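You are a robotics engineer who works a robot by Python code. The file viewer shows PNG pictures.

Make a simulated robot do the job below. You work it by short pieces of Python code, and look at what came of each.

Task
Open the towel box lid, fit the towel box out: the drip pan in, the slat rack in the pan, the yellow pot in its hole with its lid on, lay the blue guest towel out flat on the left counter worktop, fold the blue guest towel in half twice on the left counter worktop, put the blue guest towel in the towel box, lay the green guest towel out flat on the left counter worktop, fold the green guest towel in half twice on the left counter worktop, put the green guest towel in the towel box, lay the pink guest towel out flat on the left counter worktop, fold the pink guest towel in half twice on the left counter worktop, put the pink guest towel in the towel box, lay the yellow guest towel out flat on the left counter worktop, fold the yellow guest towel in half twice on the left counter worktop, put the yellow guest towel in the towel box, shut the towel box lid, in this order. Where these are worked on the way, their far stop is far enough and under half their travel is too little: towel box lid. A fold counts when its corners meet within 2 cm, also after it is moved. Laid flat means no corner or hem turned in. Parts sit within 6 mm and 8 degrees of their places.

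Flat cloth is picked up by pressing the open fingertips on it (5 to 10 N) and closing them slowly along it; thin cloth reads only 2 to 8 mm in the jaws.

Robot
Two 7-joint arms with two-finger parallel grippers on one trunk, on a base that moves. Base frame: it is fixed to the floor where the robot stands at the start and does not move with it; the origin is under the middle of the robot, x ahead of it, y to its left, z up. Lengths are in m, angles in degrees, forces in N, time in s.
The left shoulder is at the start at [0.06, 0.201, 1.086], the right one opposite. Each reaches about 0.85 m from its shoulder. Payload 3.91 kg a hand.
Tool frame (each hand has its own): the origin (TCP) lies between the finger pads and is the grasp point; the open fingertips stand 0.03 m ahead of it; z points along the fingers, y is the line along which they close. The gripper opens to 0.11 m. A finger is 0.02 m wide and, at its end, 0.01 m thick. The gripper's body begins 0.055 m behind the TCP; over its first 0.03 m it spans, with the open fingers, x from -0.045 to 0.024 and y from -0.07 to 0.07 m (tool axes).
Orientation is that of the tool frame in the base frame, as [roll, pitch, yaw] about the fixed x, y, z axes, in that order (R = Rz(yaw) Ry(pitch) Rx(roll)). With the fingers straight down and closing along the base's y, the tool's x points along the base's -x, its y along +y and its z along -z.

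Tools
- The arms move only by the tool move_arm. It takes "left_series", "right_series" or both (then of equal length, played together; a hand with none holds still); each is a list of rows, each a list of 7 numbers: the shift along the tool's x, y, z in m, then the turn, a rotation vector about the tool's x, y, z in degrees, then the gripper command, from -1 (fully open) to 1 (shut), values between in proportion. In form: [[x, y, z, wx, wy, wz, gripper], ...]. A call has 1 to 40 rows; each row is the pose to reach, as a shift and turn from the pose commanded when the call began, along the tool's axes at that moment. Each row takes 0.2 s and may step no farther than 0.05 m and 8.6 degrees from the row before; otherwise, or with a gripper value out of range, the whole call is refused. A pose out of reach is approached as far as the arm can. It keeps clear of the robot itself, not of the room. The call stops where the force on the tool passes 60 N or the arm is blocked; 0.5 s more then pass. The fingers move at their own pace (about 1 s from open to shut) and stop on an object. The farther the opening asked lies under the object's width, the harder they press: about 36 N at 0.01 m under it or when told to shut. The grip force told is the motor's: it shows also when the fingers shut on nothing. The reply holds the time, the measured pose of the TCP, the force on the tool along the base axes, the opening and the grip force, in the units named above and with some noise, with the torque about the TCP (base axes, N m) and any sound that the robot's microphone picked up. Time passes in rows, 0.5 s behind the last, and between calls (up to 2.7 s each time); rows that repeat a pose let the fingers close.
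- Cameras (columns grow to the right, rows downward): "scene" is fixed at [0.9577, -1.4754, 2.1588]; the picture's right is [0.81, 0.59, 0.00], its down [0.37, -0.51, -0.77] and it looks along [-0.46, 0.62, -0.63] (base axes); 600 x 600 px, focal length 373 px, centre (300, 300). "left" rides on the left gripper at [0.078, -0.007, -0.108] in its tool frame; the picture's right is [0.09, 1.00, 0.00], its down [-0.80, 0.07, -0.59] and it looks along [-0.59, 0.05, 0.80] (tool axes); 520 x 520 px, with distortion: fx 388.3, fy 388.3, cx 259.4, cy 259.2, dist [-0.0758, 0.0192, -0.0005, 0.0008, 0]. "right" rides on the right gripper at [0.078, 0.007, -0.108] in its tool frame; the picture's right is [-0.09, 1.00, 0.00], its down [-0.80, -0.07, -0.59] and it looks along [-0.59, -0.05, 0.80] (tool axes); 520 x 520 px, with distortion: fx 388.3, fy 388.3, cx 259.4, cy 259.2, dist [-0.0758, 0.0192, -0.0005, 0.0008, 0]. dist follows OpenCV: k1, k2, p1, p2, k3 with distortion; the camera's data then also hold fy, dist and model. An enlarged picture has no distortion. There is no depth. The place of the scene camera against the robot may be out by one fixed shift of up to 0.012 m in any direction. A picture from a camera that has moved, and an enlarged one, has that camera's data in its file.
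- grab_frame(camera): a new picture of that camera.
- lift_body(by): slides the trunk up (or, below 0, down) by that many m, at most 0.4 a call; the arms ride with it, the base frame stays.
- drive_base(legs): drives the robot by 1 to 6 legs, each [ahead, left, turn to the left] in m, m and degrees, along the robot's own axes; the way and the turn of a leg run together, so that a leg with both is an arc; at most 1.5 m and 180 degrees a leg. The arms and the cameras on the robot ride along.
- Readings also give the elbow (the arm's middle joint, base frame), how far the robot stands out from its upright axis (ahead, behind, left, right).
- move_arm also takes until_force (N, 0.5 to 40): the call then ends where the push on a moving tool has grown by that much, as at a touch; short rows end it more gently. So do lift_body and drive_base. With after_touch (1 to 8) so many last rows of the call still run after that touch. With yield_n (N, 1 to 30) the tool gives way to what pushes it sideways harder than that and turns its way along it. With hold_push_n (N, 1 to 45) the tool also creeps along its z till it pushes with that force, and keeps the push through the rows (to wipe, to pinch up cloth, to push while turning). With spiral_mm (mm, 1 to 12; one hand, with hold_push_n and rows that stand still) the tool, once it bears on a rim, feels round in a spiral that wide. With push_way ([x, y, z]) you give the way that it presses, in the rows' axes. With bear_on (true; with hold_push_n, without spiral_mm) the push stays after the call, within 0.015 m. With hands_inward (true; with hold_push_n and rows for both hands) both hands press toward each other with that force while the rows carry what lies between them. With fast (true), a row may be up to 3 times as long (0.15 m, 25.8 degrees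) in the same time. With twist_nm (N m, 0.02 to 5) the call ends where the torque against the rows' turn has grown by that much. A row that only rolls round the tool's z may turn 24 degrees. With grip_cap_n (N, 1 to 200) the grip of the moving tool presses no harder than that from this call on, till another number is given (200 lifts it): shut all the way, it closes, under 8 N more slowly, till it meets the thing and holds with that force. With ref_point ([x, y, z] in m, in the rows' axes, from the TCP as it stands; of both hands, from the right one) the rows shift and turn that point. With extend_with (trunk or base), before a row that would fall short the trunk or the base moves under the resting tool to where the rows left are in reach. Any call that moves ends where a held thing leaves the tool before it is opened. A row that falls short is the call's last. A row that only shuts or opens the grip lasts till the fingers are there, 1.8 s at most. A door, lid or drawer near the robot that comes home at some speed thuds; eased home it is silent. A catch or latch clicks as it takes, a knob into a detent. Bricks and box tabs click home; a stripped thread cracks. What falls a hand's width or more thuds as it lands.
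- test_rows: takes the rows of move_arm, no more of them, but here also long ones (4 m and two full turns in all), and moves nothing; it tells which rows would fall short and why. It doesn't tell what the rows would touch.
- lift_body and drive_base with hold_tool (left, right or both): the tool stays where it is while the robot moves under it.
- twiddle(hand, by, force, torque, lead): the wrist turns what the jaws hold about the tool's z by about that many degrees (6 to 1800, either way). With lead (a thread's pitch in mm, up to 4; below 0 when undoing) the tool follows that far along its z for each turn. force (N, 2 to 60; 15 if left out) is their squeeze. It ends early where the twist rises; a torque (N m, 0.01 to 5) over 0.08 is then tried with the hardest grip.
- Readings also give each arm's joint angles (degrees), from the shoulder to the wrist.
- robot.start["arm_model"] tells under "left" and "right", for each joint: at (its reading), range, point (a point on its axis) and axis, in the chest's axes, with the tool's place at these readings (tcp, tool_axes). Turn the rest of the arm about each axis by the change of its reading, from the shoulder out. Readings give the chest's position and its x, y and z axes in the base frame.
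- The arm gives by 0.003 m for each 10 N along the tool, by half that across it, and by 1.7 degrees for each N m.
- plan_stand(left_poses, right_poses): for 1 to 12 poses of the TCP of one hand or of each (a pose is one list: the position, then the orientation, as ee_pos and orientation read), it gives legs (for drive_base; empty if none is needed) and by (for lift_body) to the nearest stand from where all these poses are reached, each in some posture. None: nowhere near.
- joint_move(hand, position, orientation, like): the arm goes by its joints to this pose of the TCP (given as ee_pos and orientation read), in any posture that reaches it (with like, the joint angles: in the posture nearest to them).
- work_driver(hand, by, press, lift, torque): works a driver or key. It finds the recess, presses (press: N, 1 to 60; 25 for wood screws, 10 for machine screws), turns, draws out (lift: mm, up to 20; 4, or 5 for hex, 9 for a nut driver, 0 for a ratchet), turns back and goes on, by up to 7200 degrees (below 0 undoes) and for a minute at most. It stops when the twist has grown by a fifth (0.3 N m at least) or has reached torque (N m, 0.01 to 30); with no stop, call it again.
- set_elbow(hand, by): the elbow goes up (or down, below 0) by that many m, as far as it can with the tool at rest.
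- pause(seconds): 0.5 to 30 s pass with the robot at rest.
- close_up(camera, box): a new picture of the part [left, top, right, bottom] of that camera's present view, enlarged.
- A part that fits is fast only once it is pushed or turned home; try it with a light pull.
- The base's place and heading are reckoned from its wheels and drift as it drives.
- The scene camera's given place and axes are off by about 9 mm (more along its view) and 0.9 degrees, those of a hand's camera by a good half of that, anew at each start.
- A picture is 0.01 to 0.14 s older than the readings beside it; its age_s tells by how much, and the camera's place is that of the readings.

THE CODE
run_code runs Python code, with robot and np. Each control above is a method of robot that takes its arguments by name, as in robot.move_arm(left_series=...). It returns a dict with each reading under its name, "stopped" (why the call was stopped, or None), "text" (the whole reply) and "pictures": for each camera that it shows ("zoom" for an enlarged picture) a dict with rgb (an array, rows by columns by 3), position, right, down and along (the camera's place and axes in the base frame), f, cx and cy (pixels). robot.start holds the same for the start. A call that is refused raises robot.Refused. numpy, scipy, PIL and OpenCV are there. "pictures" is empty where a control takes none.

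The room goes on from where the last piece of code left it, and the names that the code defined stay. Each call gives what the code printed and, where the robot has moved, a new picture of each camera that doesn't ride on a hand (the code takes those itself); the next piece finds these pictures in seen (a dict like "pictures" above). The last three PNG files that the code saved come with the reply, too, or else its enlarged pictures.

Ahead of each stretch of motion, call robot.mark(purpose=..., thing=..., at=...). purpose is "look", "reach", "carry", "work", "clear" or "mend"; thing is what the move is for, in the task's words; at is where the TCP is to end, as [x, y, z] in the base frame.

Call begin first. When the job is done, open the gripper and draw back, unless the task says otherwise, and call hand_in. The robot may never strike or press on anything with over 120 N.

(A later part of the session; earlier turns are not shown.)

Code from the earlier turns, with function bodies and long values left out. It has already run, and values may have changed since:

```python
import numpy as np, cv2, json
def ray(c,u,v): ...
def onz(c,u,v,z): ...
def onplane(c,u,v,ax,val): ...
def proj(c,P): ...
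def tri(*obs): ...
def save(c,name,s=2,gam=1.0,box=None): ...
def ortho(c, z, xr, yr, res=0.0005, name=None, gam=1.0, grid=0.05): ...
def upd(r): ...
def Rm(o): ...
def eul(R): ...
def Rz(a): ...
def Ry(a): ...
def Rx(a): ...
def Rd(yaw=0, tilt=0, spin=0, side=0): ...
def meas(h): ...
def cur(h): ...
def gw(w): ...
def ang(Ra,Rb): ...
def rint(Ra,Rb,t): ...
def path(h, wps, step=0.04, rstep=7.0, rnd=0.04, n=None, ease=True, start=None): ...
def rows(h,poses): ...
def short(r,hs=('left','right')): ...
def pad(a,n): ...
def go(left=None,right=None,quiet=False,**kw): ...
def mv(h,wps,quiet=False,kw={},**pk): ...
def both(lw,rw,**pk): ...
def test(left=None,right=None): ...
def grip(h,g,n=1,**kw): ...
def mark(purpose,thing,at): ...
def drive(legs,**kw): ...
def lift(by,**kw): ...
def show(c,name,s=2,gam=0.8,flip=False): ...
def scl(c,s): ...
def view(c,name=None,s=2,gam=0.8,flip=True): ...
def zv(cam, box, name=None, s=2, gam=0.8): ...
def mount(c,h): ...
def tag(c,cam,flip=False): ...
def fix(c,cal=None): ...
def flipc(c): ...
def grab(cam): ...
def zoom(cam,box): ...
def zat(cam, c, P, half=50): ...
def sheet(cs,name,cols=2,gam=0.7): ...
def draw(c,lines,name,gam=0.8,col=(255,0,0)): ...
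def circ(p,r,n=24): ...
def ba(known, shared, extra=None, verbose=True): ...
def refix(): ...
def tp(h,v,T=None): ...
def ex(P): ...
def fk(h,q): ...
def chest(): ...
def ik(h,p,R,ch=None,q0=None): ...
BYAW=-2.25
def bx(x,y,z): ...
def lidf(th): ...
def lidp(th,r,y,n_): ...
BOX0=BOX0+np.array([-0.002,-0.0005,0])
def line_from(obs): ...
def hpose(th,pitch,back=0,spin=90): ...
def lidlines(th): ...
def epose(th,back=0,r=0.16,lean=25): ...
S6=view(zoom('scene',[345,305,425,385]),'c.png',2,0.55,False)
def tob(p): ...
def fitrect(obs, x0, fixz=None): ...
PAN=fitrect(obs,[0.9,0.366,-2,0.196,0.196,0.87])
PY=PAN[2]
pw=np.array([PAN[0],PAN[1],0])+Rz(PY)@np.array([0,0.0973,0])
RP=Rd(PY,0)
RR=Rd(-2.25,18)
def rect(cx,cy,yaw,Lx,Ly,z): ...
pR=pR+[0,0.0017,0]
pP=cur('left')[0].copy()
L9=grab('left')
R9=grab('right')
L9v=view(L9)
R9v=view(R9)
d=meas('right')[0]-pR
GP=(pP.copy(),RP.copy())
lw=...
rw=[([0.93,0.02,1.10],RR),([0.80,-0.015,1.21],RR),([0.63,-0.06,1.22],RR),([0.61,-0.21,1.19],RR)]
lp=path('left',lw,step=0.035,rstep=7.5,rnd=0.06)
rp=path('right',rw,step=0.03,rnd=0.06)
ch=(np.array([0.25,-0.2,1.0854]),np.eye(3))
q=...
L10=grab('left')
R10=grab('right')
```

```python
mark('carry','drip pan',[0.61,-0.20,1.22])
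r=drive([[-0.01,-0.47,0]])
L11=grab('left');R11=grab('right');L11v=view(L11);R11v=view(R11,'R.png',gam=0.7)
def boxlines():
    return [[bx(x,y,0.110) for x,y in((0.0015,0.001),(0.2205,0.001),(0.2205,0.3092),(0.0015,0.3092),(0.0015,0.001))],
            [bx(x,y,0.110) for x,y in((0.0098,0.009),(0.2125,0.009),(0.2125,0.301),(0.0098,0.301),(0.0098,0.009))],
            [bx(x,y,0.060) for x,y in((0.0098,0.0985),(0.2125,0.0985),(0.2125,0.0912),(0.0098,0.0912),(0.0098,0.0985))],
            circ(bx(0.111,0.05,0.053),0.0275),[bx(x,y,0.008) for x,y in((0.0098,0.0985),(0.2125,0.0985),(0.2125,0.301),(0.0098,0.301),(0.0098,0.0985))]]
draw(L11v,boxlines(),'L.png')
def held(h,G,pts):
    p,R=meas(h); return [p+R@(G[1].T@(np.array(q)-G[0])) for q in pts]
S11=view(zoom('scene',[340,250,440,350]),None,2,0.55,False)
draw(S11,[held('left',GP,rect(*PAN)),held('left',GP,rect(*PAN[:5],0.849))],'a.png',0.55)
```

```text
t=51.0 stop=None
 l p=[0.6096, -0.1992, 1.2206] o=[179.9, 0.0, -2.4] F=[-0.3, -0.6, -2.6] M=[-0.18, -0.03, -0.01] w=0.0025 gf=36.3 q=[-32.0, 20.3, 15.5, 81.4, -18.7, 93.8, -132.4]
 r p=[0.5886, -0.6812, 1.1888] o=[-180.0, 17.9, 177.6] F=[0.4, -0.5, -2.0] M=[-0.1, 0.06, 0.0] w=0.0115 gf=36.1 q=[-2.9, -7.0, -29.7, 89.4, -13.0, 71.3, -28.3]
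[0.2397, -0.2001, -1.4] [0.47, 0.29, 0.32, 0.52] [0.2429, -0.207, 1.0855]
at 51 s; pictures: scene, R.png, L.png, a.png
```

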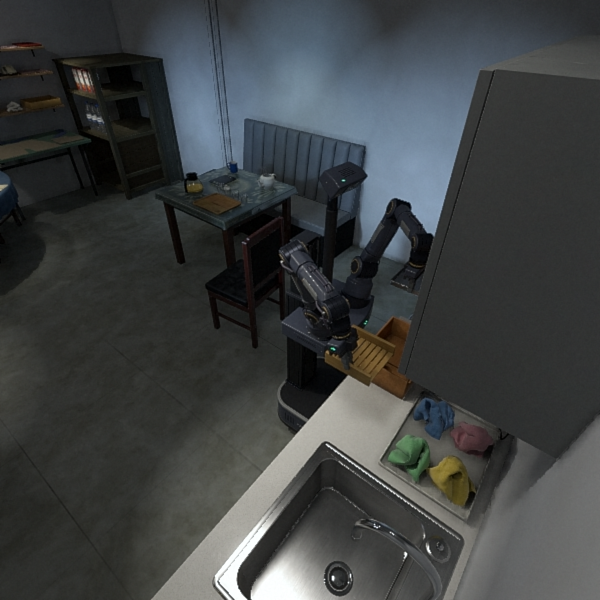

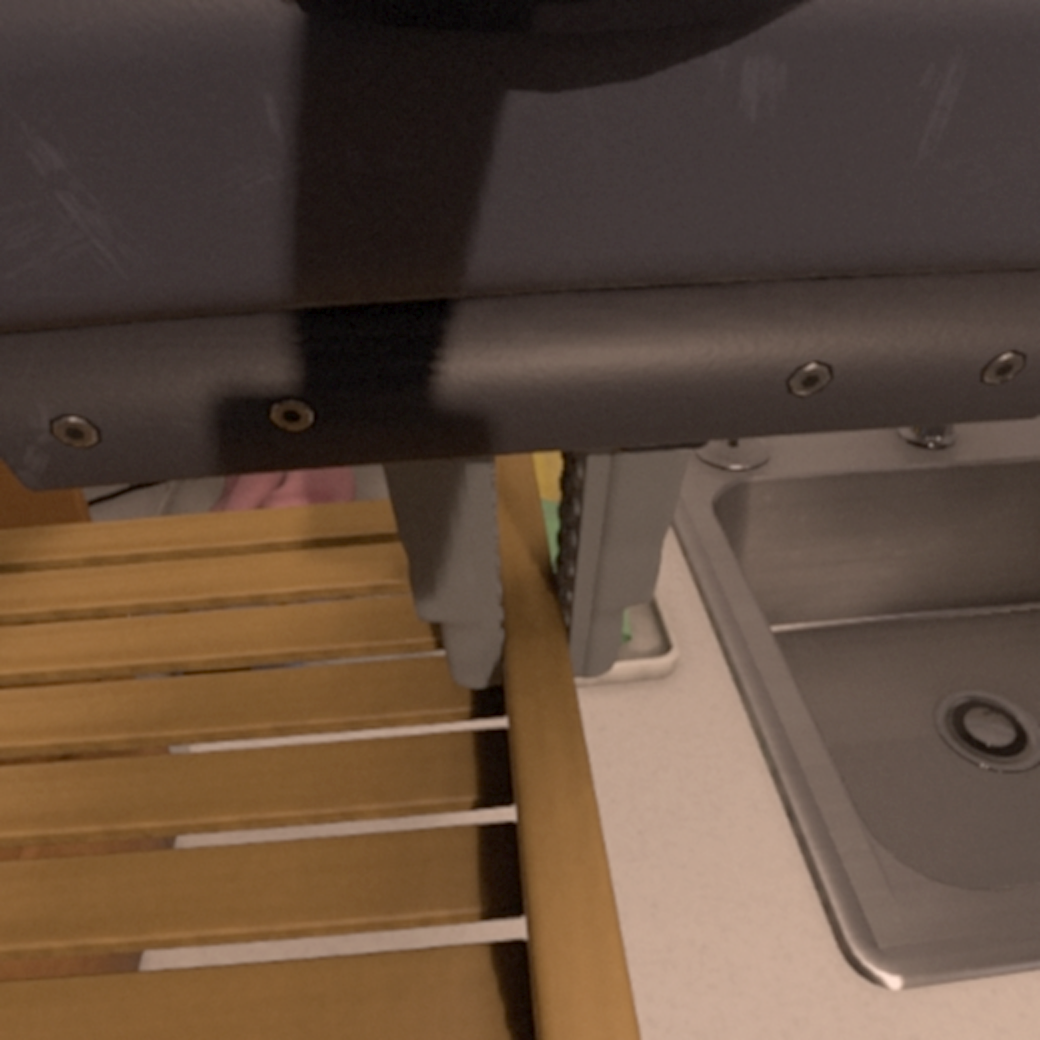

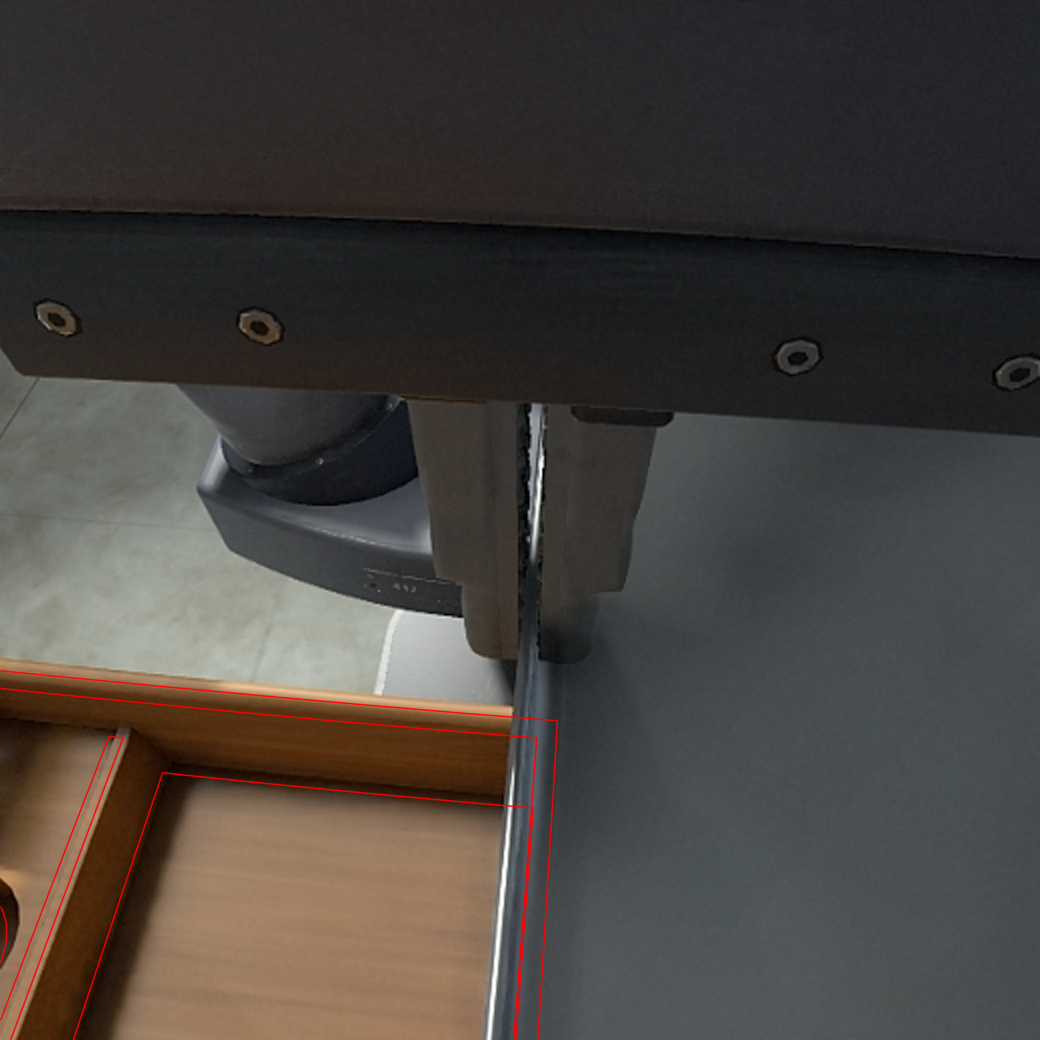

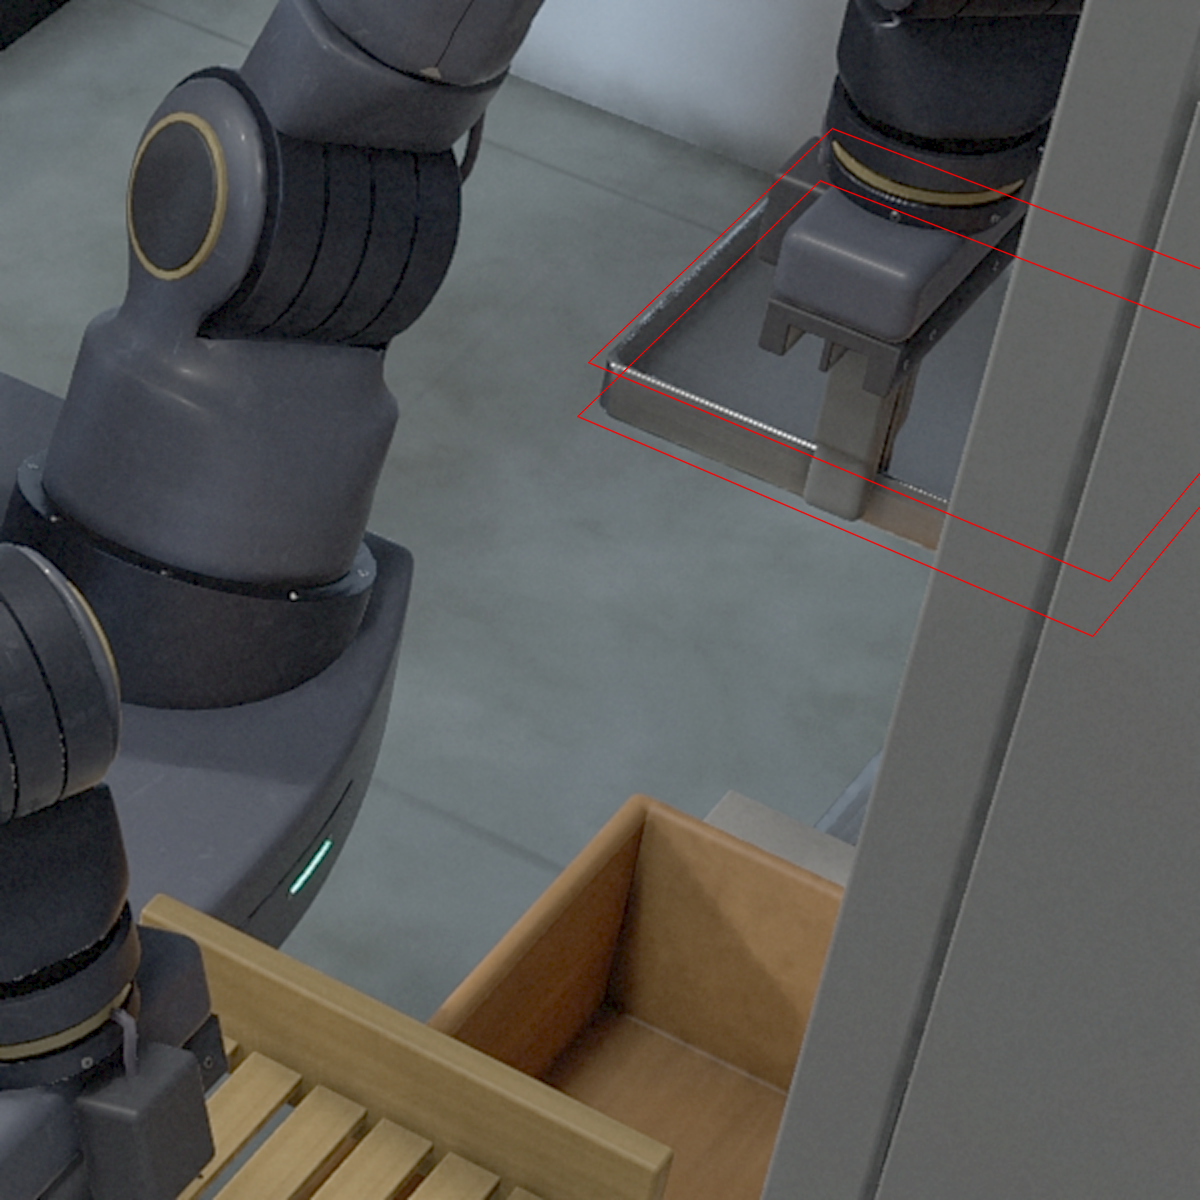

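```python
BOX0=BOX0+np.array([-0.003,0.002,0])
PANc=np.array([PAN[0],PAN[1],0.849])
def tool_for(G,c0,R0_,c1,R1_):
    # object frame (c0,R0_) at grasp G -> tool pose that puts it at (c1,R1_)
    dR=R1_@R0_.T; return c1+dR@(G[0]-c0),dR@G[1]
def panpose(al,up,yl=0.2932,x=0.1112):
    R1_=Rz(BYAW)@Rx(-al)@Rz(180); edge=bx(x,yl,0.008+up)
    c1=edge+Rz(BYAW)@Rx(-al)@np.array([0,-0.098,0]); return tool_for(GP,PANc,Rz(PY),c1,R1_)
p,R=panpose(12,0.117); print(p,R[:,2],tob(panpose(12,0)[0]+panpose(12,0)[1][:,2]*0.03))
m=both([(p+[0,0.03,0.06],R),(p,R)],[([0.58,-0.75,1.17],RR)],step=0.03); test(**m)
mark('carry','drip pan',panpose(12,0)[0])
go(**m)
L12=grab('left');L12v=view(L12); draw(L12v,boxlines(),'L.png')
S12=view(zoom('scene',[345,290,425,370]),None,2,0.55,False)
draw(S12,[],'a.png',0.55)
```

```text
[ 0.6605 -0.3894  1.1152] [-0.0082 -0.2078 -0.9781] [0.111  0.1044 0.0614]
every row is in reach
t=53.8 stop=None
 l p=[0.6604, -0.3896, 1.1155] o=[168.0, -0.1, -2.0] F=[-0.7, 0.1, -2.6] M=[-0.23, -0.09, 0.02] w=0.0025 gf=36.3 q=[-37.8, 47.9, 17.5, 67.2, -18.8, 73.4, -123.6]
 r p=[0.5801, -0.7498, 1.1704] o=[-180.0, 17.9, 177.6] F=[0.2, 0.1, -1.9] M=[-0.15, 0.03, -0.01] w=0.0115 gf=35.8 q=[3.9, 0.9, -40.0, 82.0, -1.0, 70.4, -46.0]
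  >> left joints allow a turn about the tool's z of: [60.0, -330.0] | right joints allow a turn about the tool's z of: [210.0, -120.0]
at 54 s; pictures: scene, L.png, a.png
```

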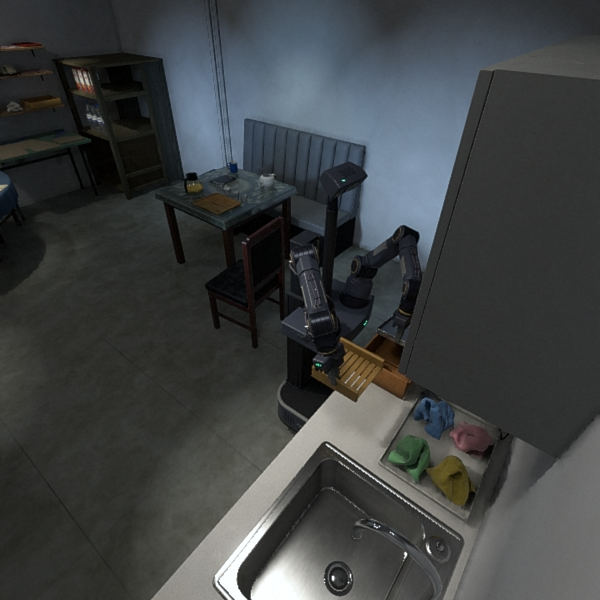

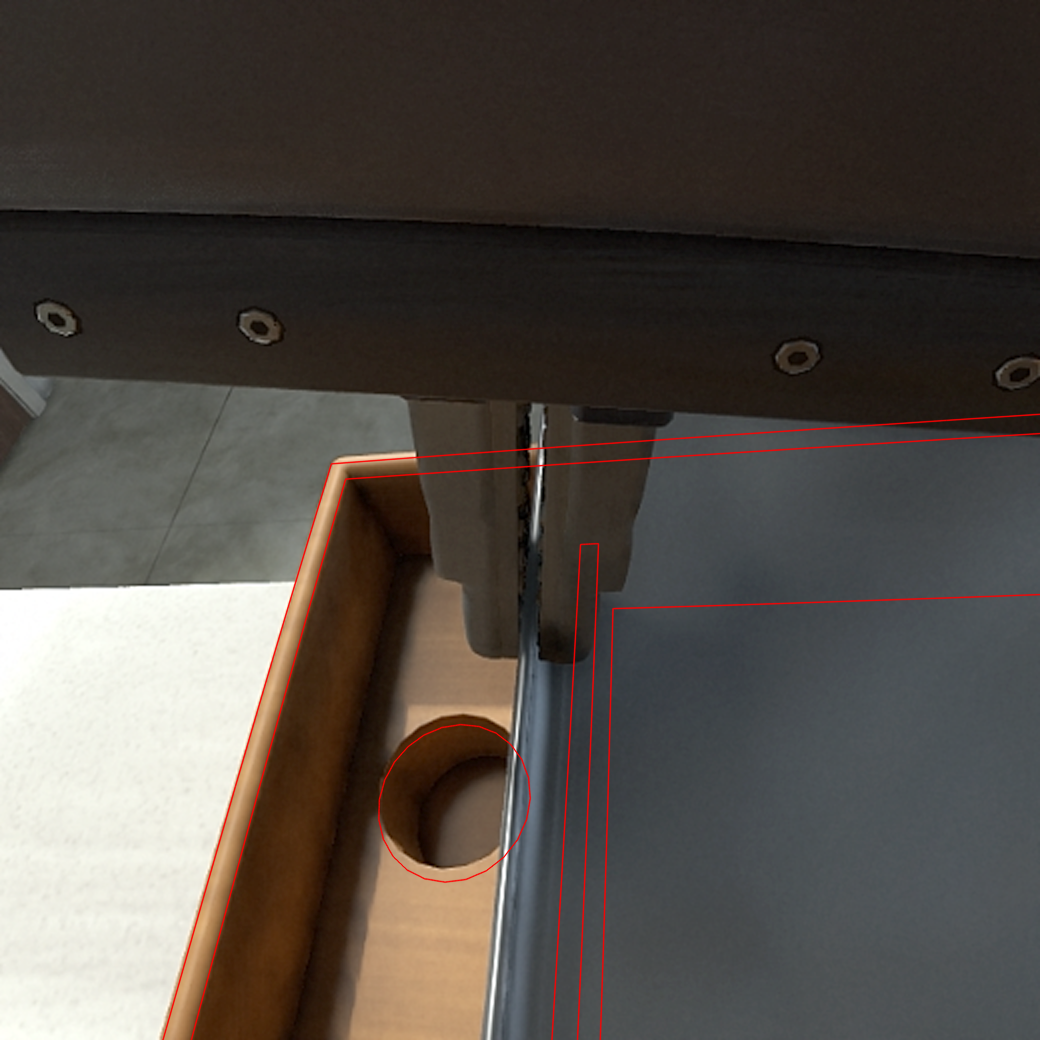

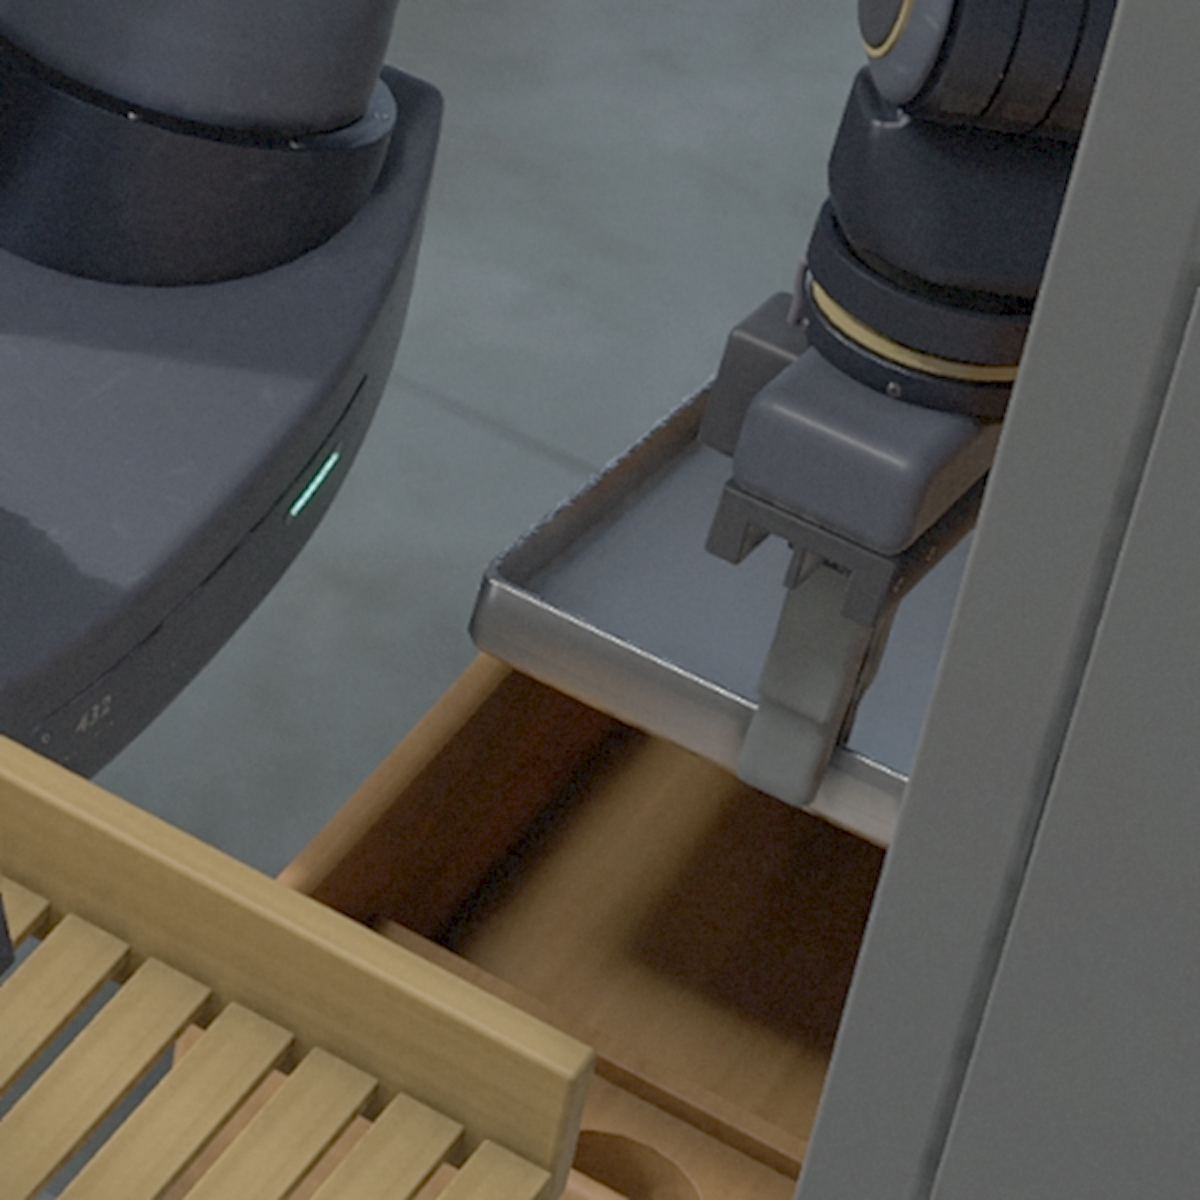

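```python
print('L: blockcorner',tob(onz(L12v,398,556,0.9074+0.053)),'inner',tob(onz(L12v,347,478,0.9074+0.108)),'outer',tob(onz(L12v,333,458,0.9074+0.109)))
print('L: hole',[tob(onz(L12v,u,v,0.9074+0.053)) for u,v in((462,714),(446,868),(379,795))])
def rrect(cx,cy,yaw,Lx,Ly,z,r=0.008):
    pts=[]
    for k,(a,b) in enumerate(((1,1),(-1,1),(-1,-1),(1,-1))):
        for t in np.linspace(0,90,5):
            an=np.radians(90*k+t); pts.append(np.array([cx,cy,z])+Rz(yaw)@np.array([a*(Lx/2-r)+r*np.cos(an),b*(Ly/2-r)+r*np.sin(an),0]))
    return pts+[pts[0]]
def sh(lines,d): return [np.array(l)+d for l in lines]
off=np.array([0.005,-0.0015,0])
pl=[held('left',GP,rrect(*PAN)),held('left',GP,rrect(*PAN[:5],0.850))]
draw(S12,sh(pl,off)+sh(boxlines()[:4],off),'a.png',0.55)
draw(S6,sh(boxlines(),off),'b.png',0.55)
```

```text
L: blockcorner [0.0069 0.0099 0.053 ] inner [0.0078 0.0085 0.108 ] outer [-0.0022  0.0005  0.109 ]
L: hole [array([0.0796, 0.0491, 0.053 ]), array([0.1342, 0.051 , 0.053 ]), array([0.1106, 0.0223, 0.053 ])]
at 54 s; pictures: a.png, b.png
```

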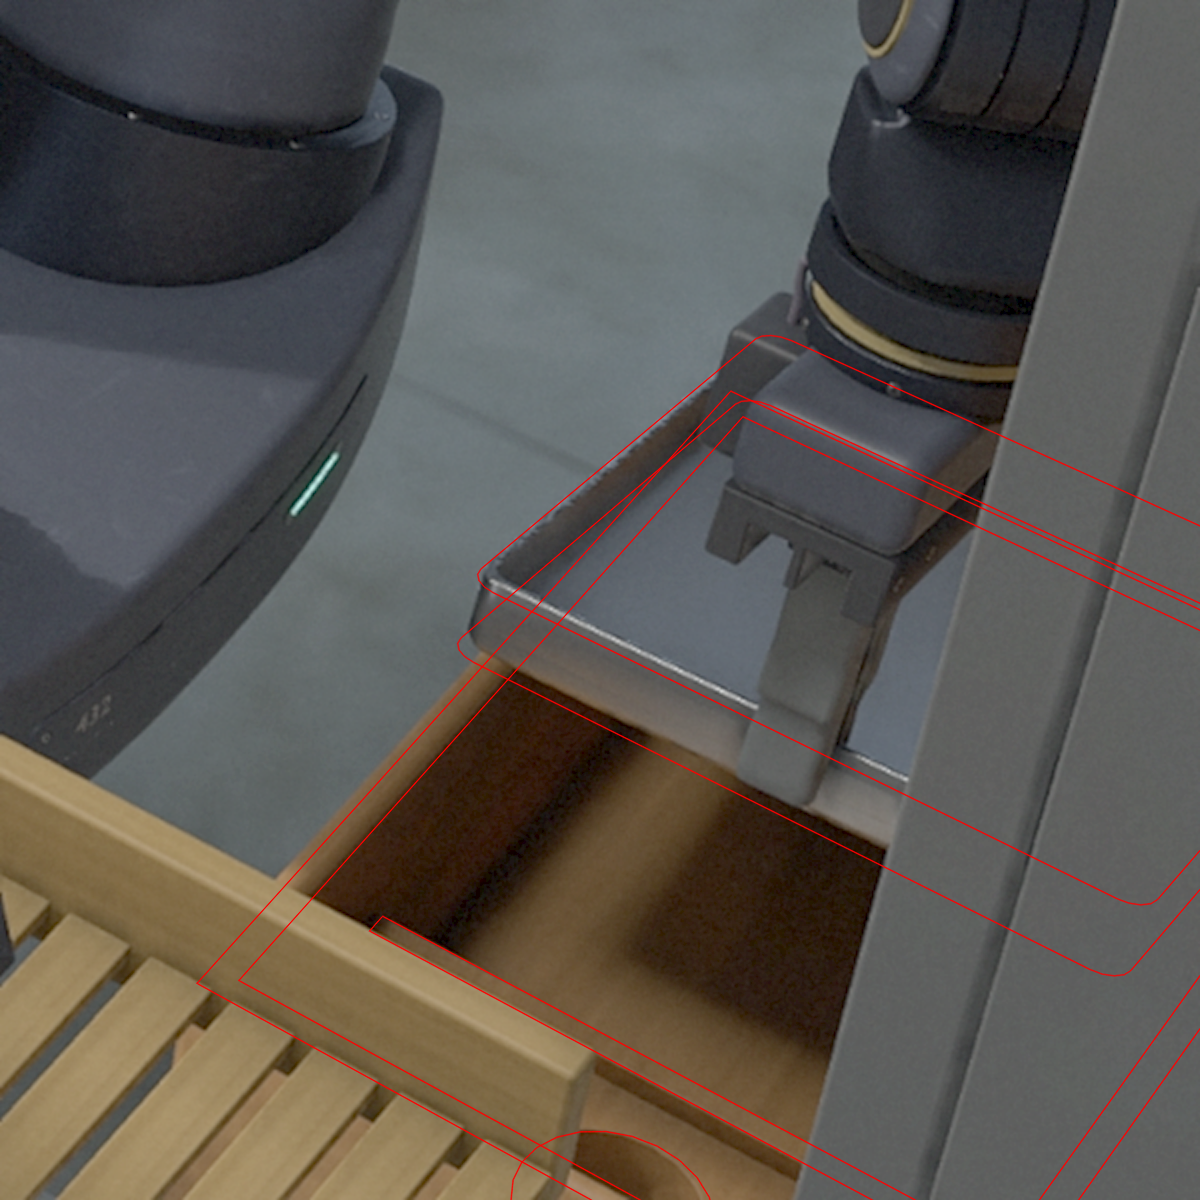

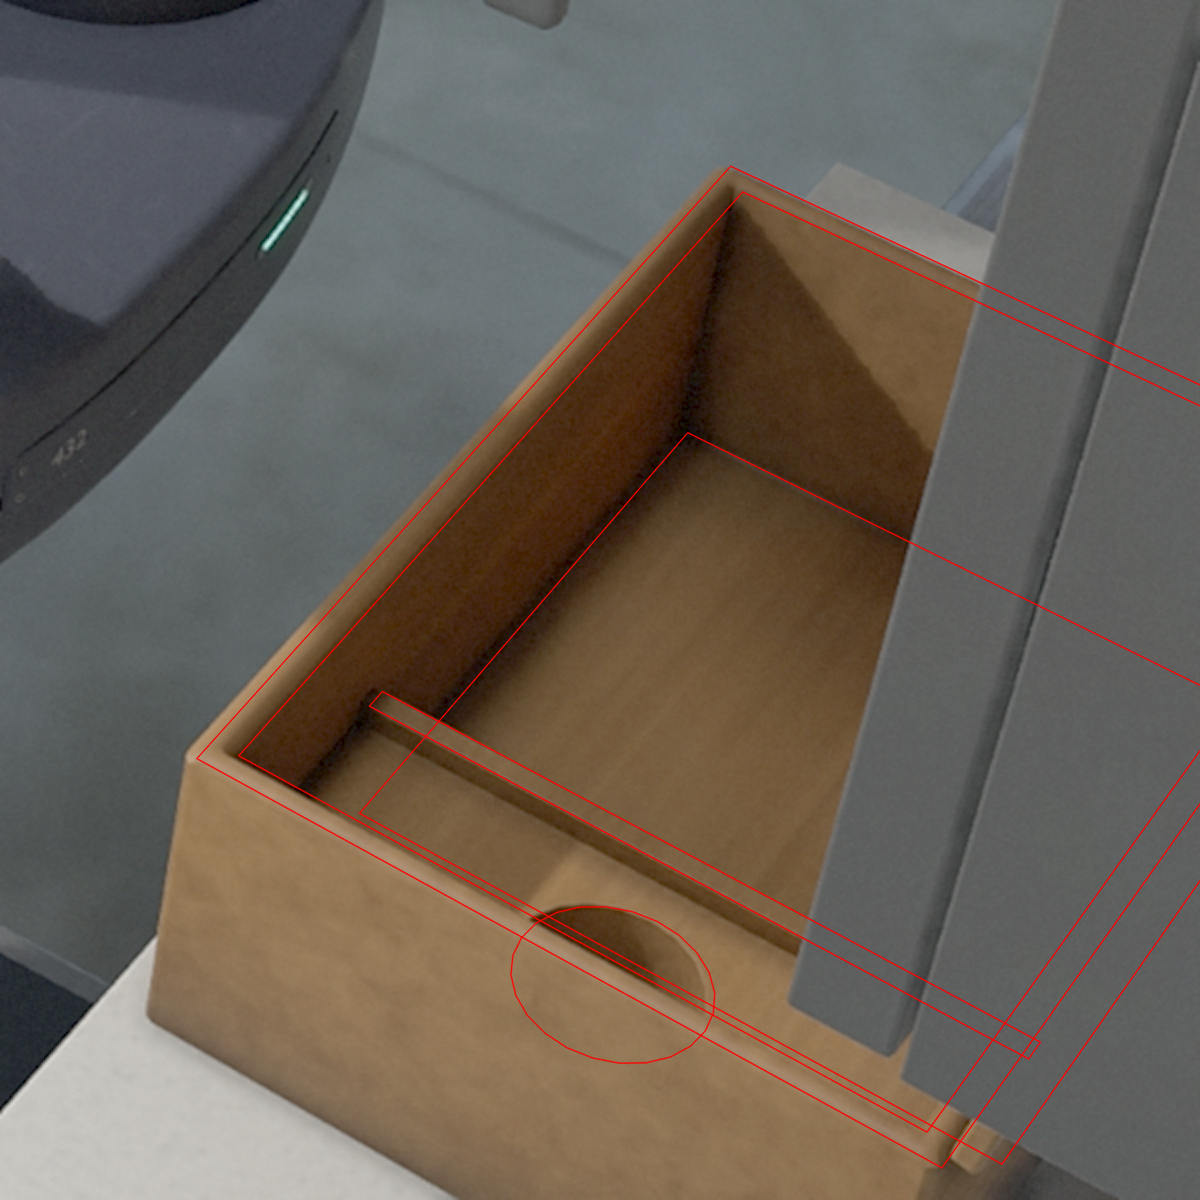

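```python
BOX0=BOX0+np.array([-0.0035,0,0])
ps=[(*panpose(13,0.115),1.0)]+[(*panpose(13,u),1.0) for u in(0.105,0.09,0.07,0.05,0.03,0.015,0.005,-0.003,-0.008)]
r=go(left=ps,until_force=2.5)
p,R=meas('left'); print(tob(p+R[:,2]*0.03))
L13=grab('left');L13v=view(L13); draw(L13v,boxlines(),'L.png')
S13=view(zoom('scene',[345,305,425,385]),'a.png',2,0.55,False)
```

```text
t=59.6 stop=stopped in row 10 (left hand): the force on the tool changed by as much as was asked; the commanded pose now lies on the row's line, as far along as the tool got
 l p=[0.6564, -0.3871, 0.9997] o=[167.0, 0.1, -2.0] F=[-0.5, 0.0, -2.6] M=[-0.21, -0.05, 0.01] w=0.0025 gf=36.1 q=[-34.8, 53.1, 14.8, 80.4, -20.7, 54.4, -123.0]
  >> left joints allow a turn about the tool's z of: [70.0, -350.0] | stopped in row 10 (left hand): the force on the tool changed by as much as was asked; the commanded pose now lies on the row's line, as far along as the tool got
[0.1102 0.1062 0.0631]
at 60 s; pictures: scene, L.png, a.png
```

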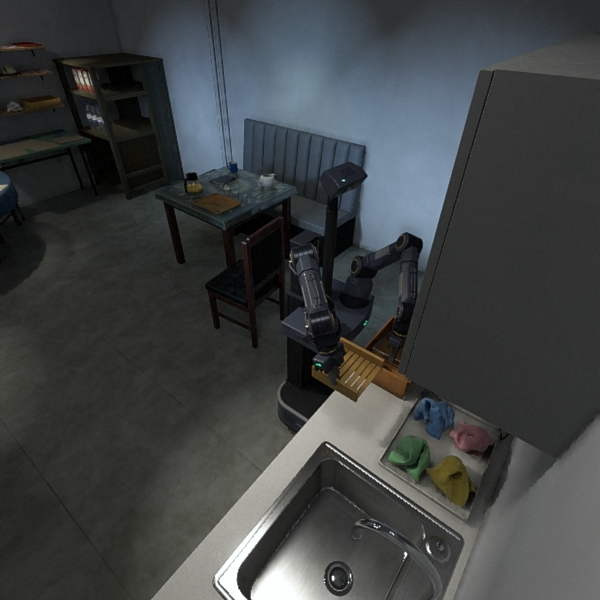

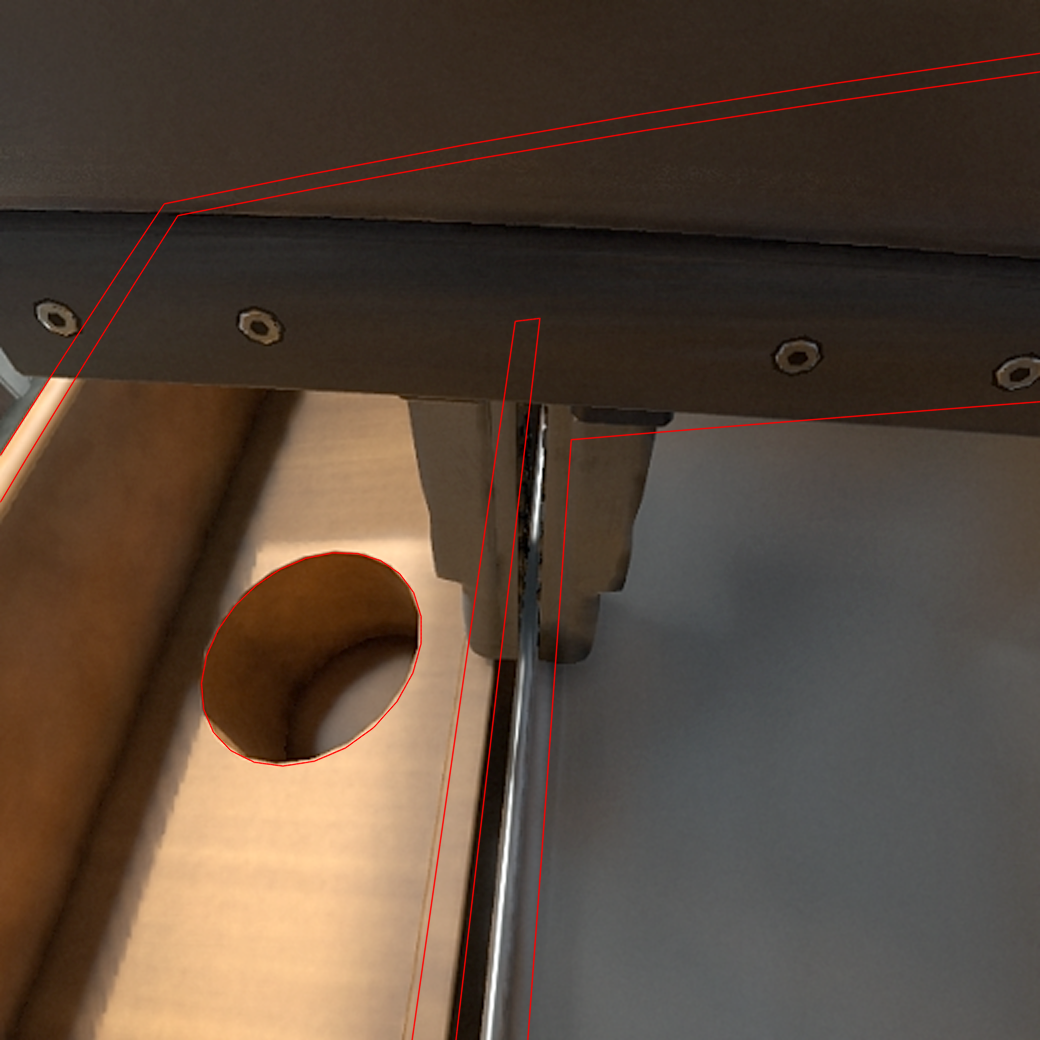

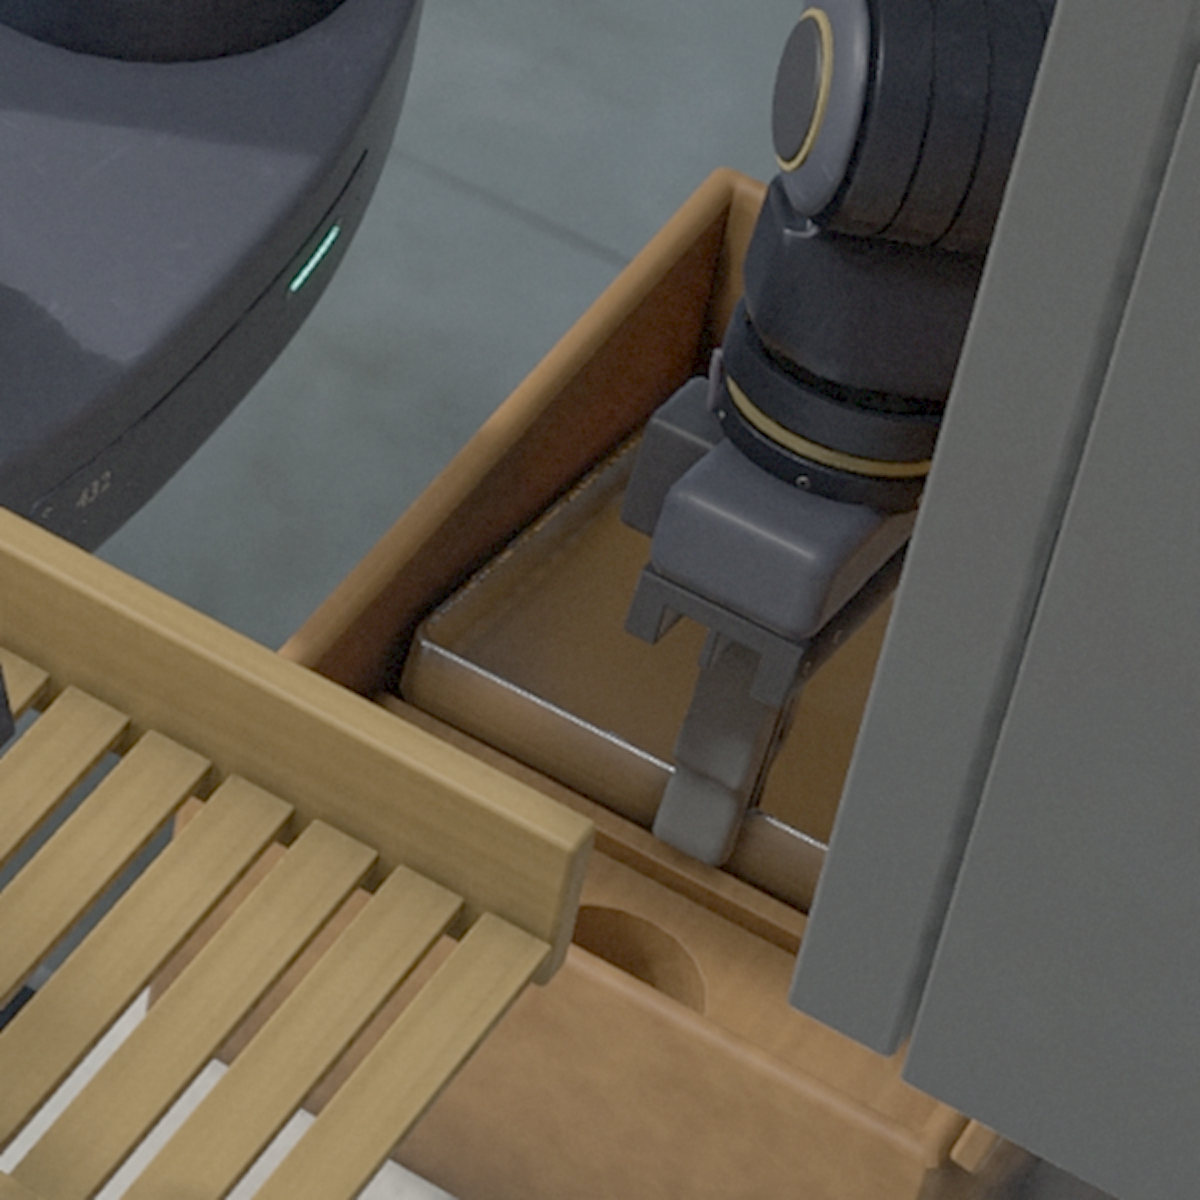

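```python
p,R=meas('left')
mark('clear','drip pan',[0.60,-0.16,1.22])
r=go(left=[(p+[0,0.001,0],R,gw(0.016))]*2)
L14=grab('left');L14v=view(L14); draw(L14v,boxlines(),'L.png')
S14=view(zoom('scene',[345,305,425,385]),'a.png',2,0.55,False)
```

```text
t=60.8 stop=None
 l p=[0.6567, -0.3859, 0.9997] o=[167.0, 0.1, -2.0] F=[-0.8, 0.0, -0.3] M=[0.0, -0.1, 0.03] w=0.0155 gf=0.1 q=[-34.6, 53.0, 14.8, 80.4, -20.7, 54.5, -123.1]
  >> left joints allow a turn about the tool's z of: [70.0, -350.0]
at 61 s; pictures: scene, L.png, a.png
```

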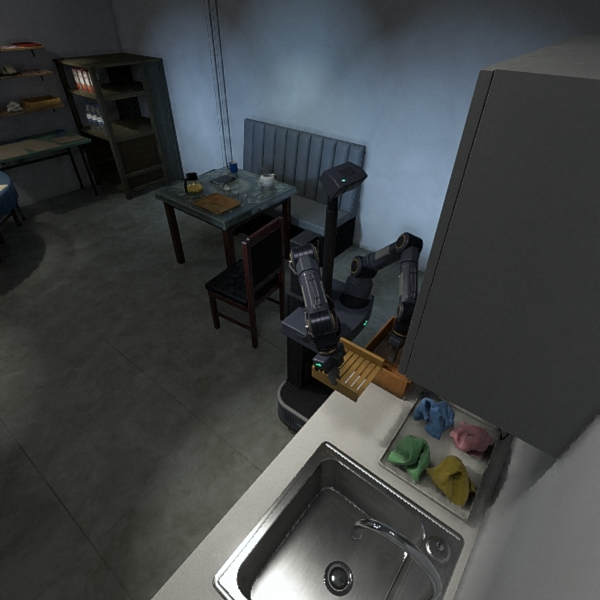

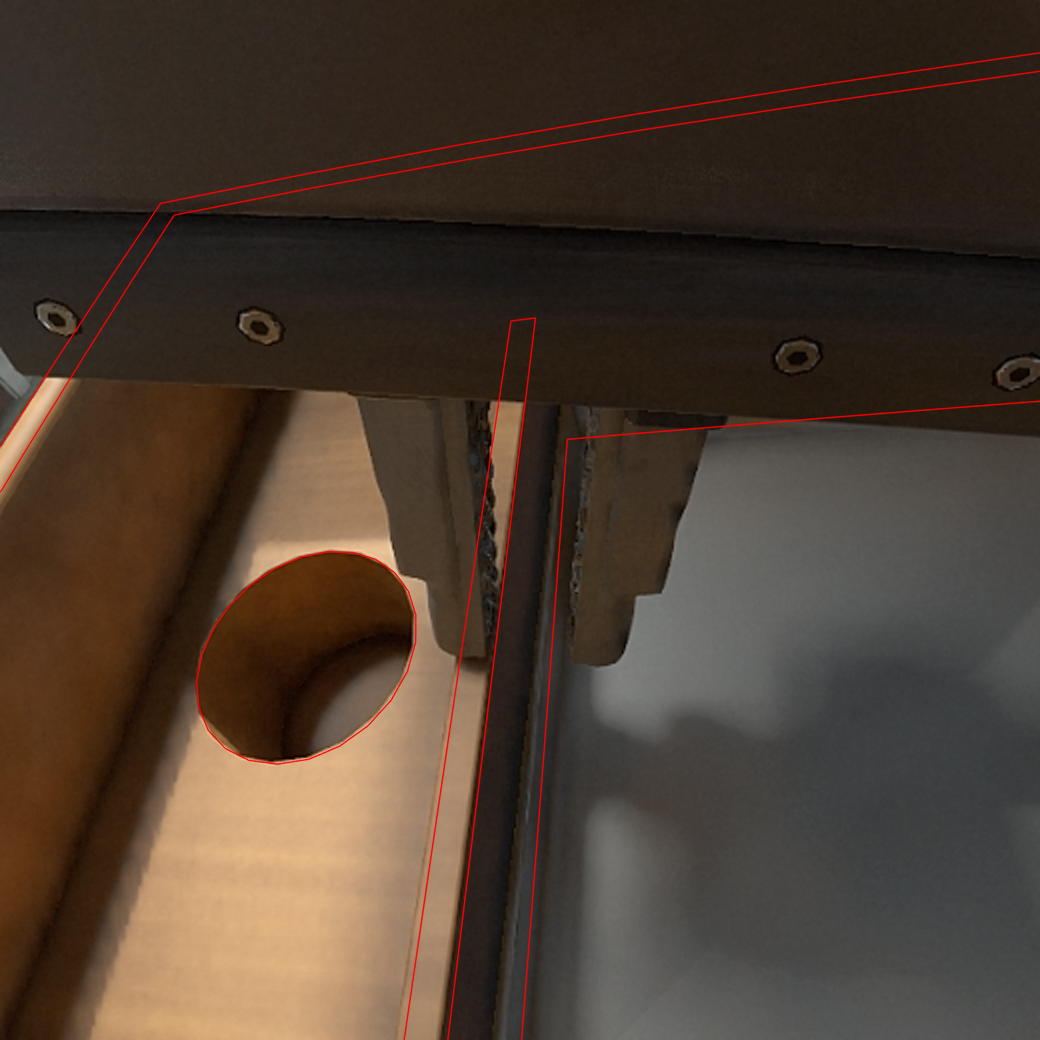

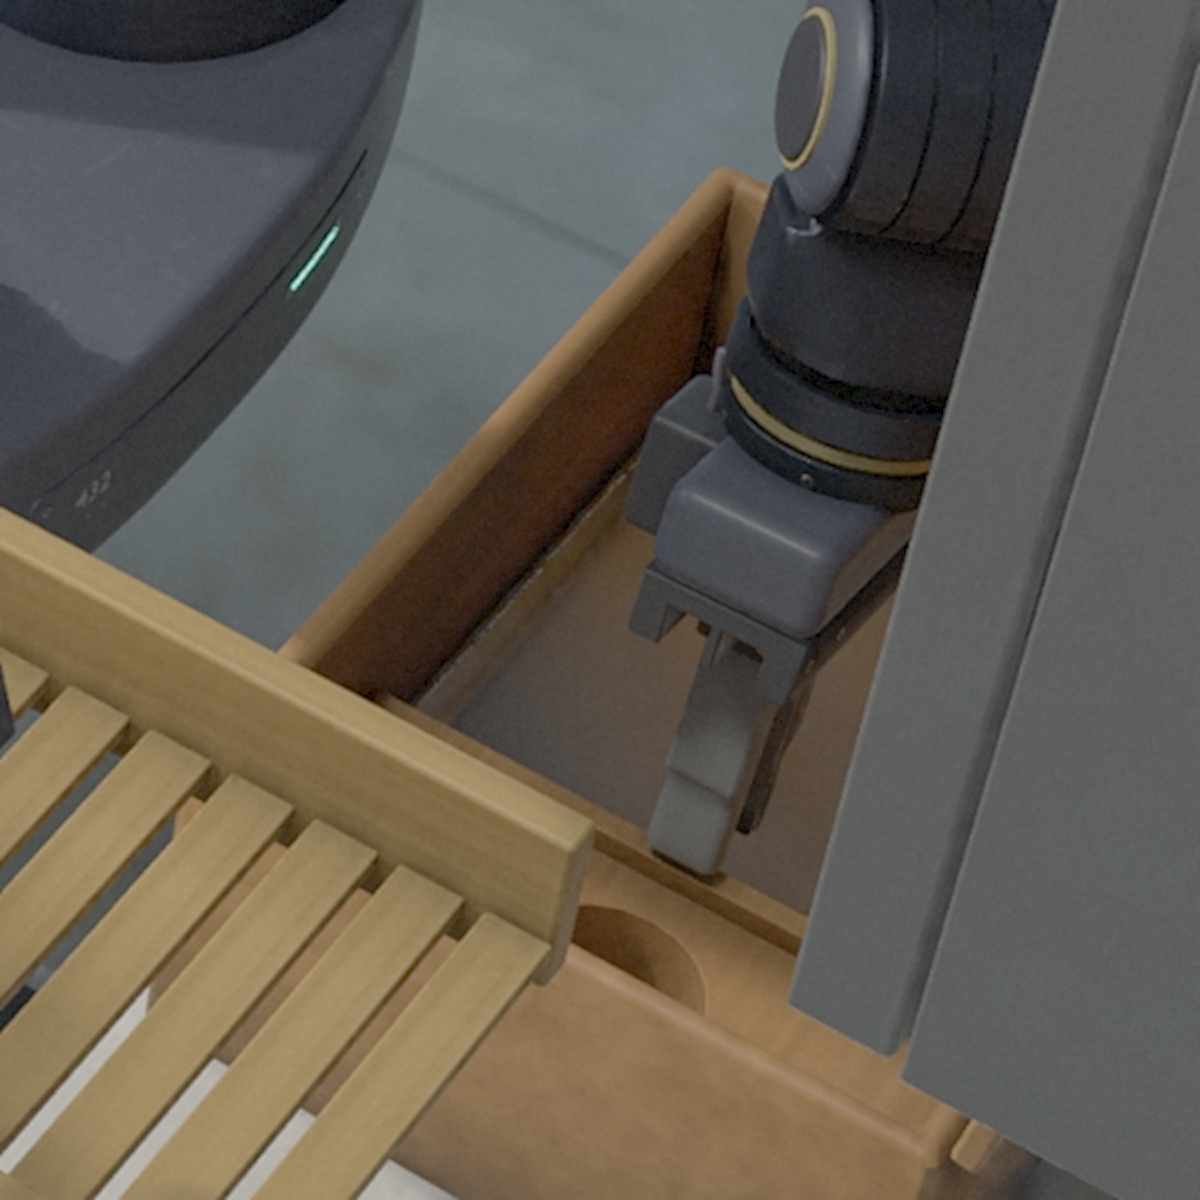

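```python
p,R=cur('left')
lp=path('left',[(p+[0,0.015,0.08],R),([0.65,-0.30,1.17],Rd(BYAW,0,-150)),([0.64,-0.15,1.23],Rd(BYAW,0,-75),gw(0.09))],step=0.035,rstep=7.5)
test(left=lp); go(left=lp)
L15=grab('left');L15v=view(L15,'L.png',gam=0.7)
S15=view(zoom('scene',[345,305,425,385]),'a.png',2,0.55,False)
```

```text
every row is in reach
t=65.0 stop=None
 l p=[0.6413, -0.1503, 1.2295] o=[179.9, 0.0, 102.6] F=[-0.2, 0.1, -0.3] M=[0.0, -0.04, -0.01] w=0.0904 gf=0.1 q=[-40.7, 18.5, -6.0, 78.6, -14.6, 94.3, -40.7]
  >> left joints allow a turn about the tool's z of: [140.0, -270.0]
at 65 s; pictures: scene, L.png, a.png
```

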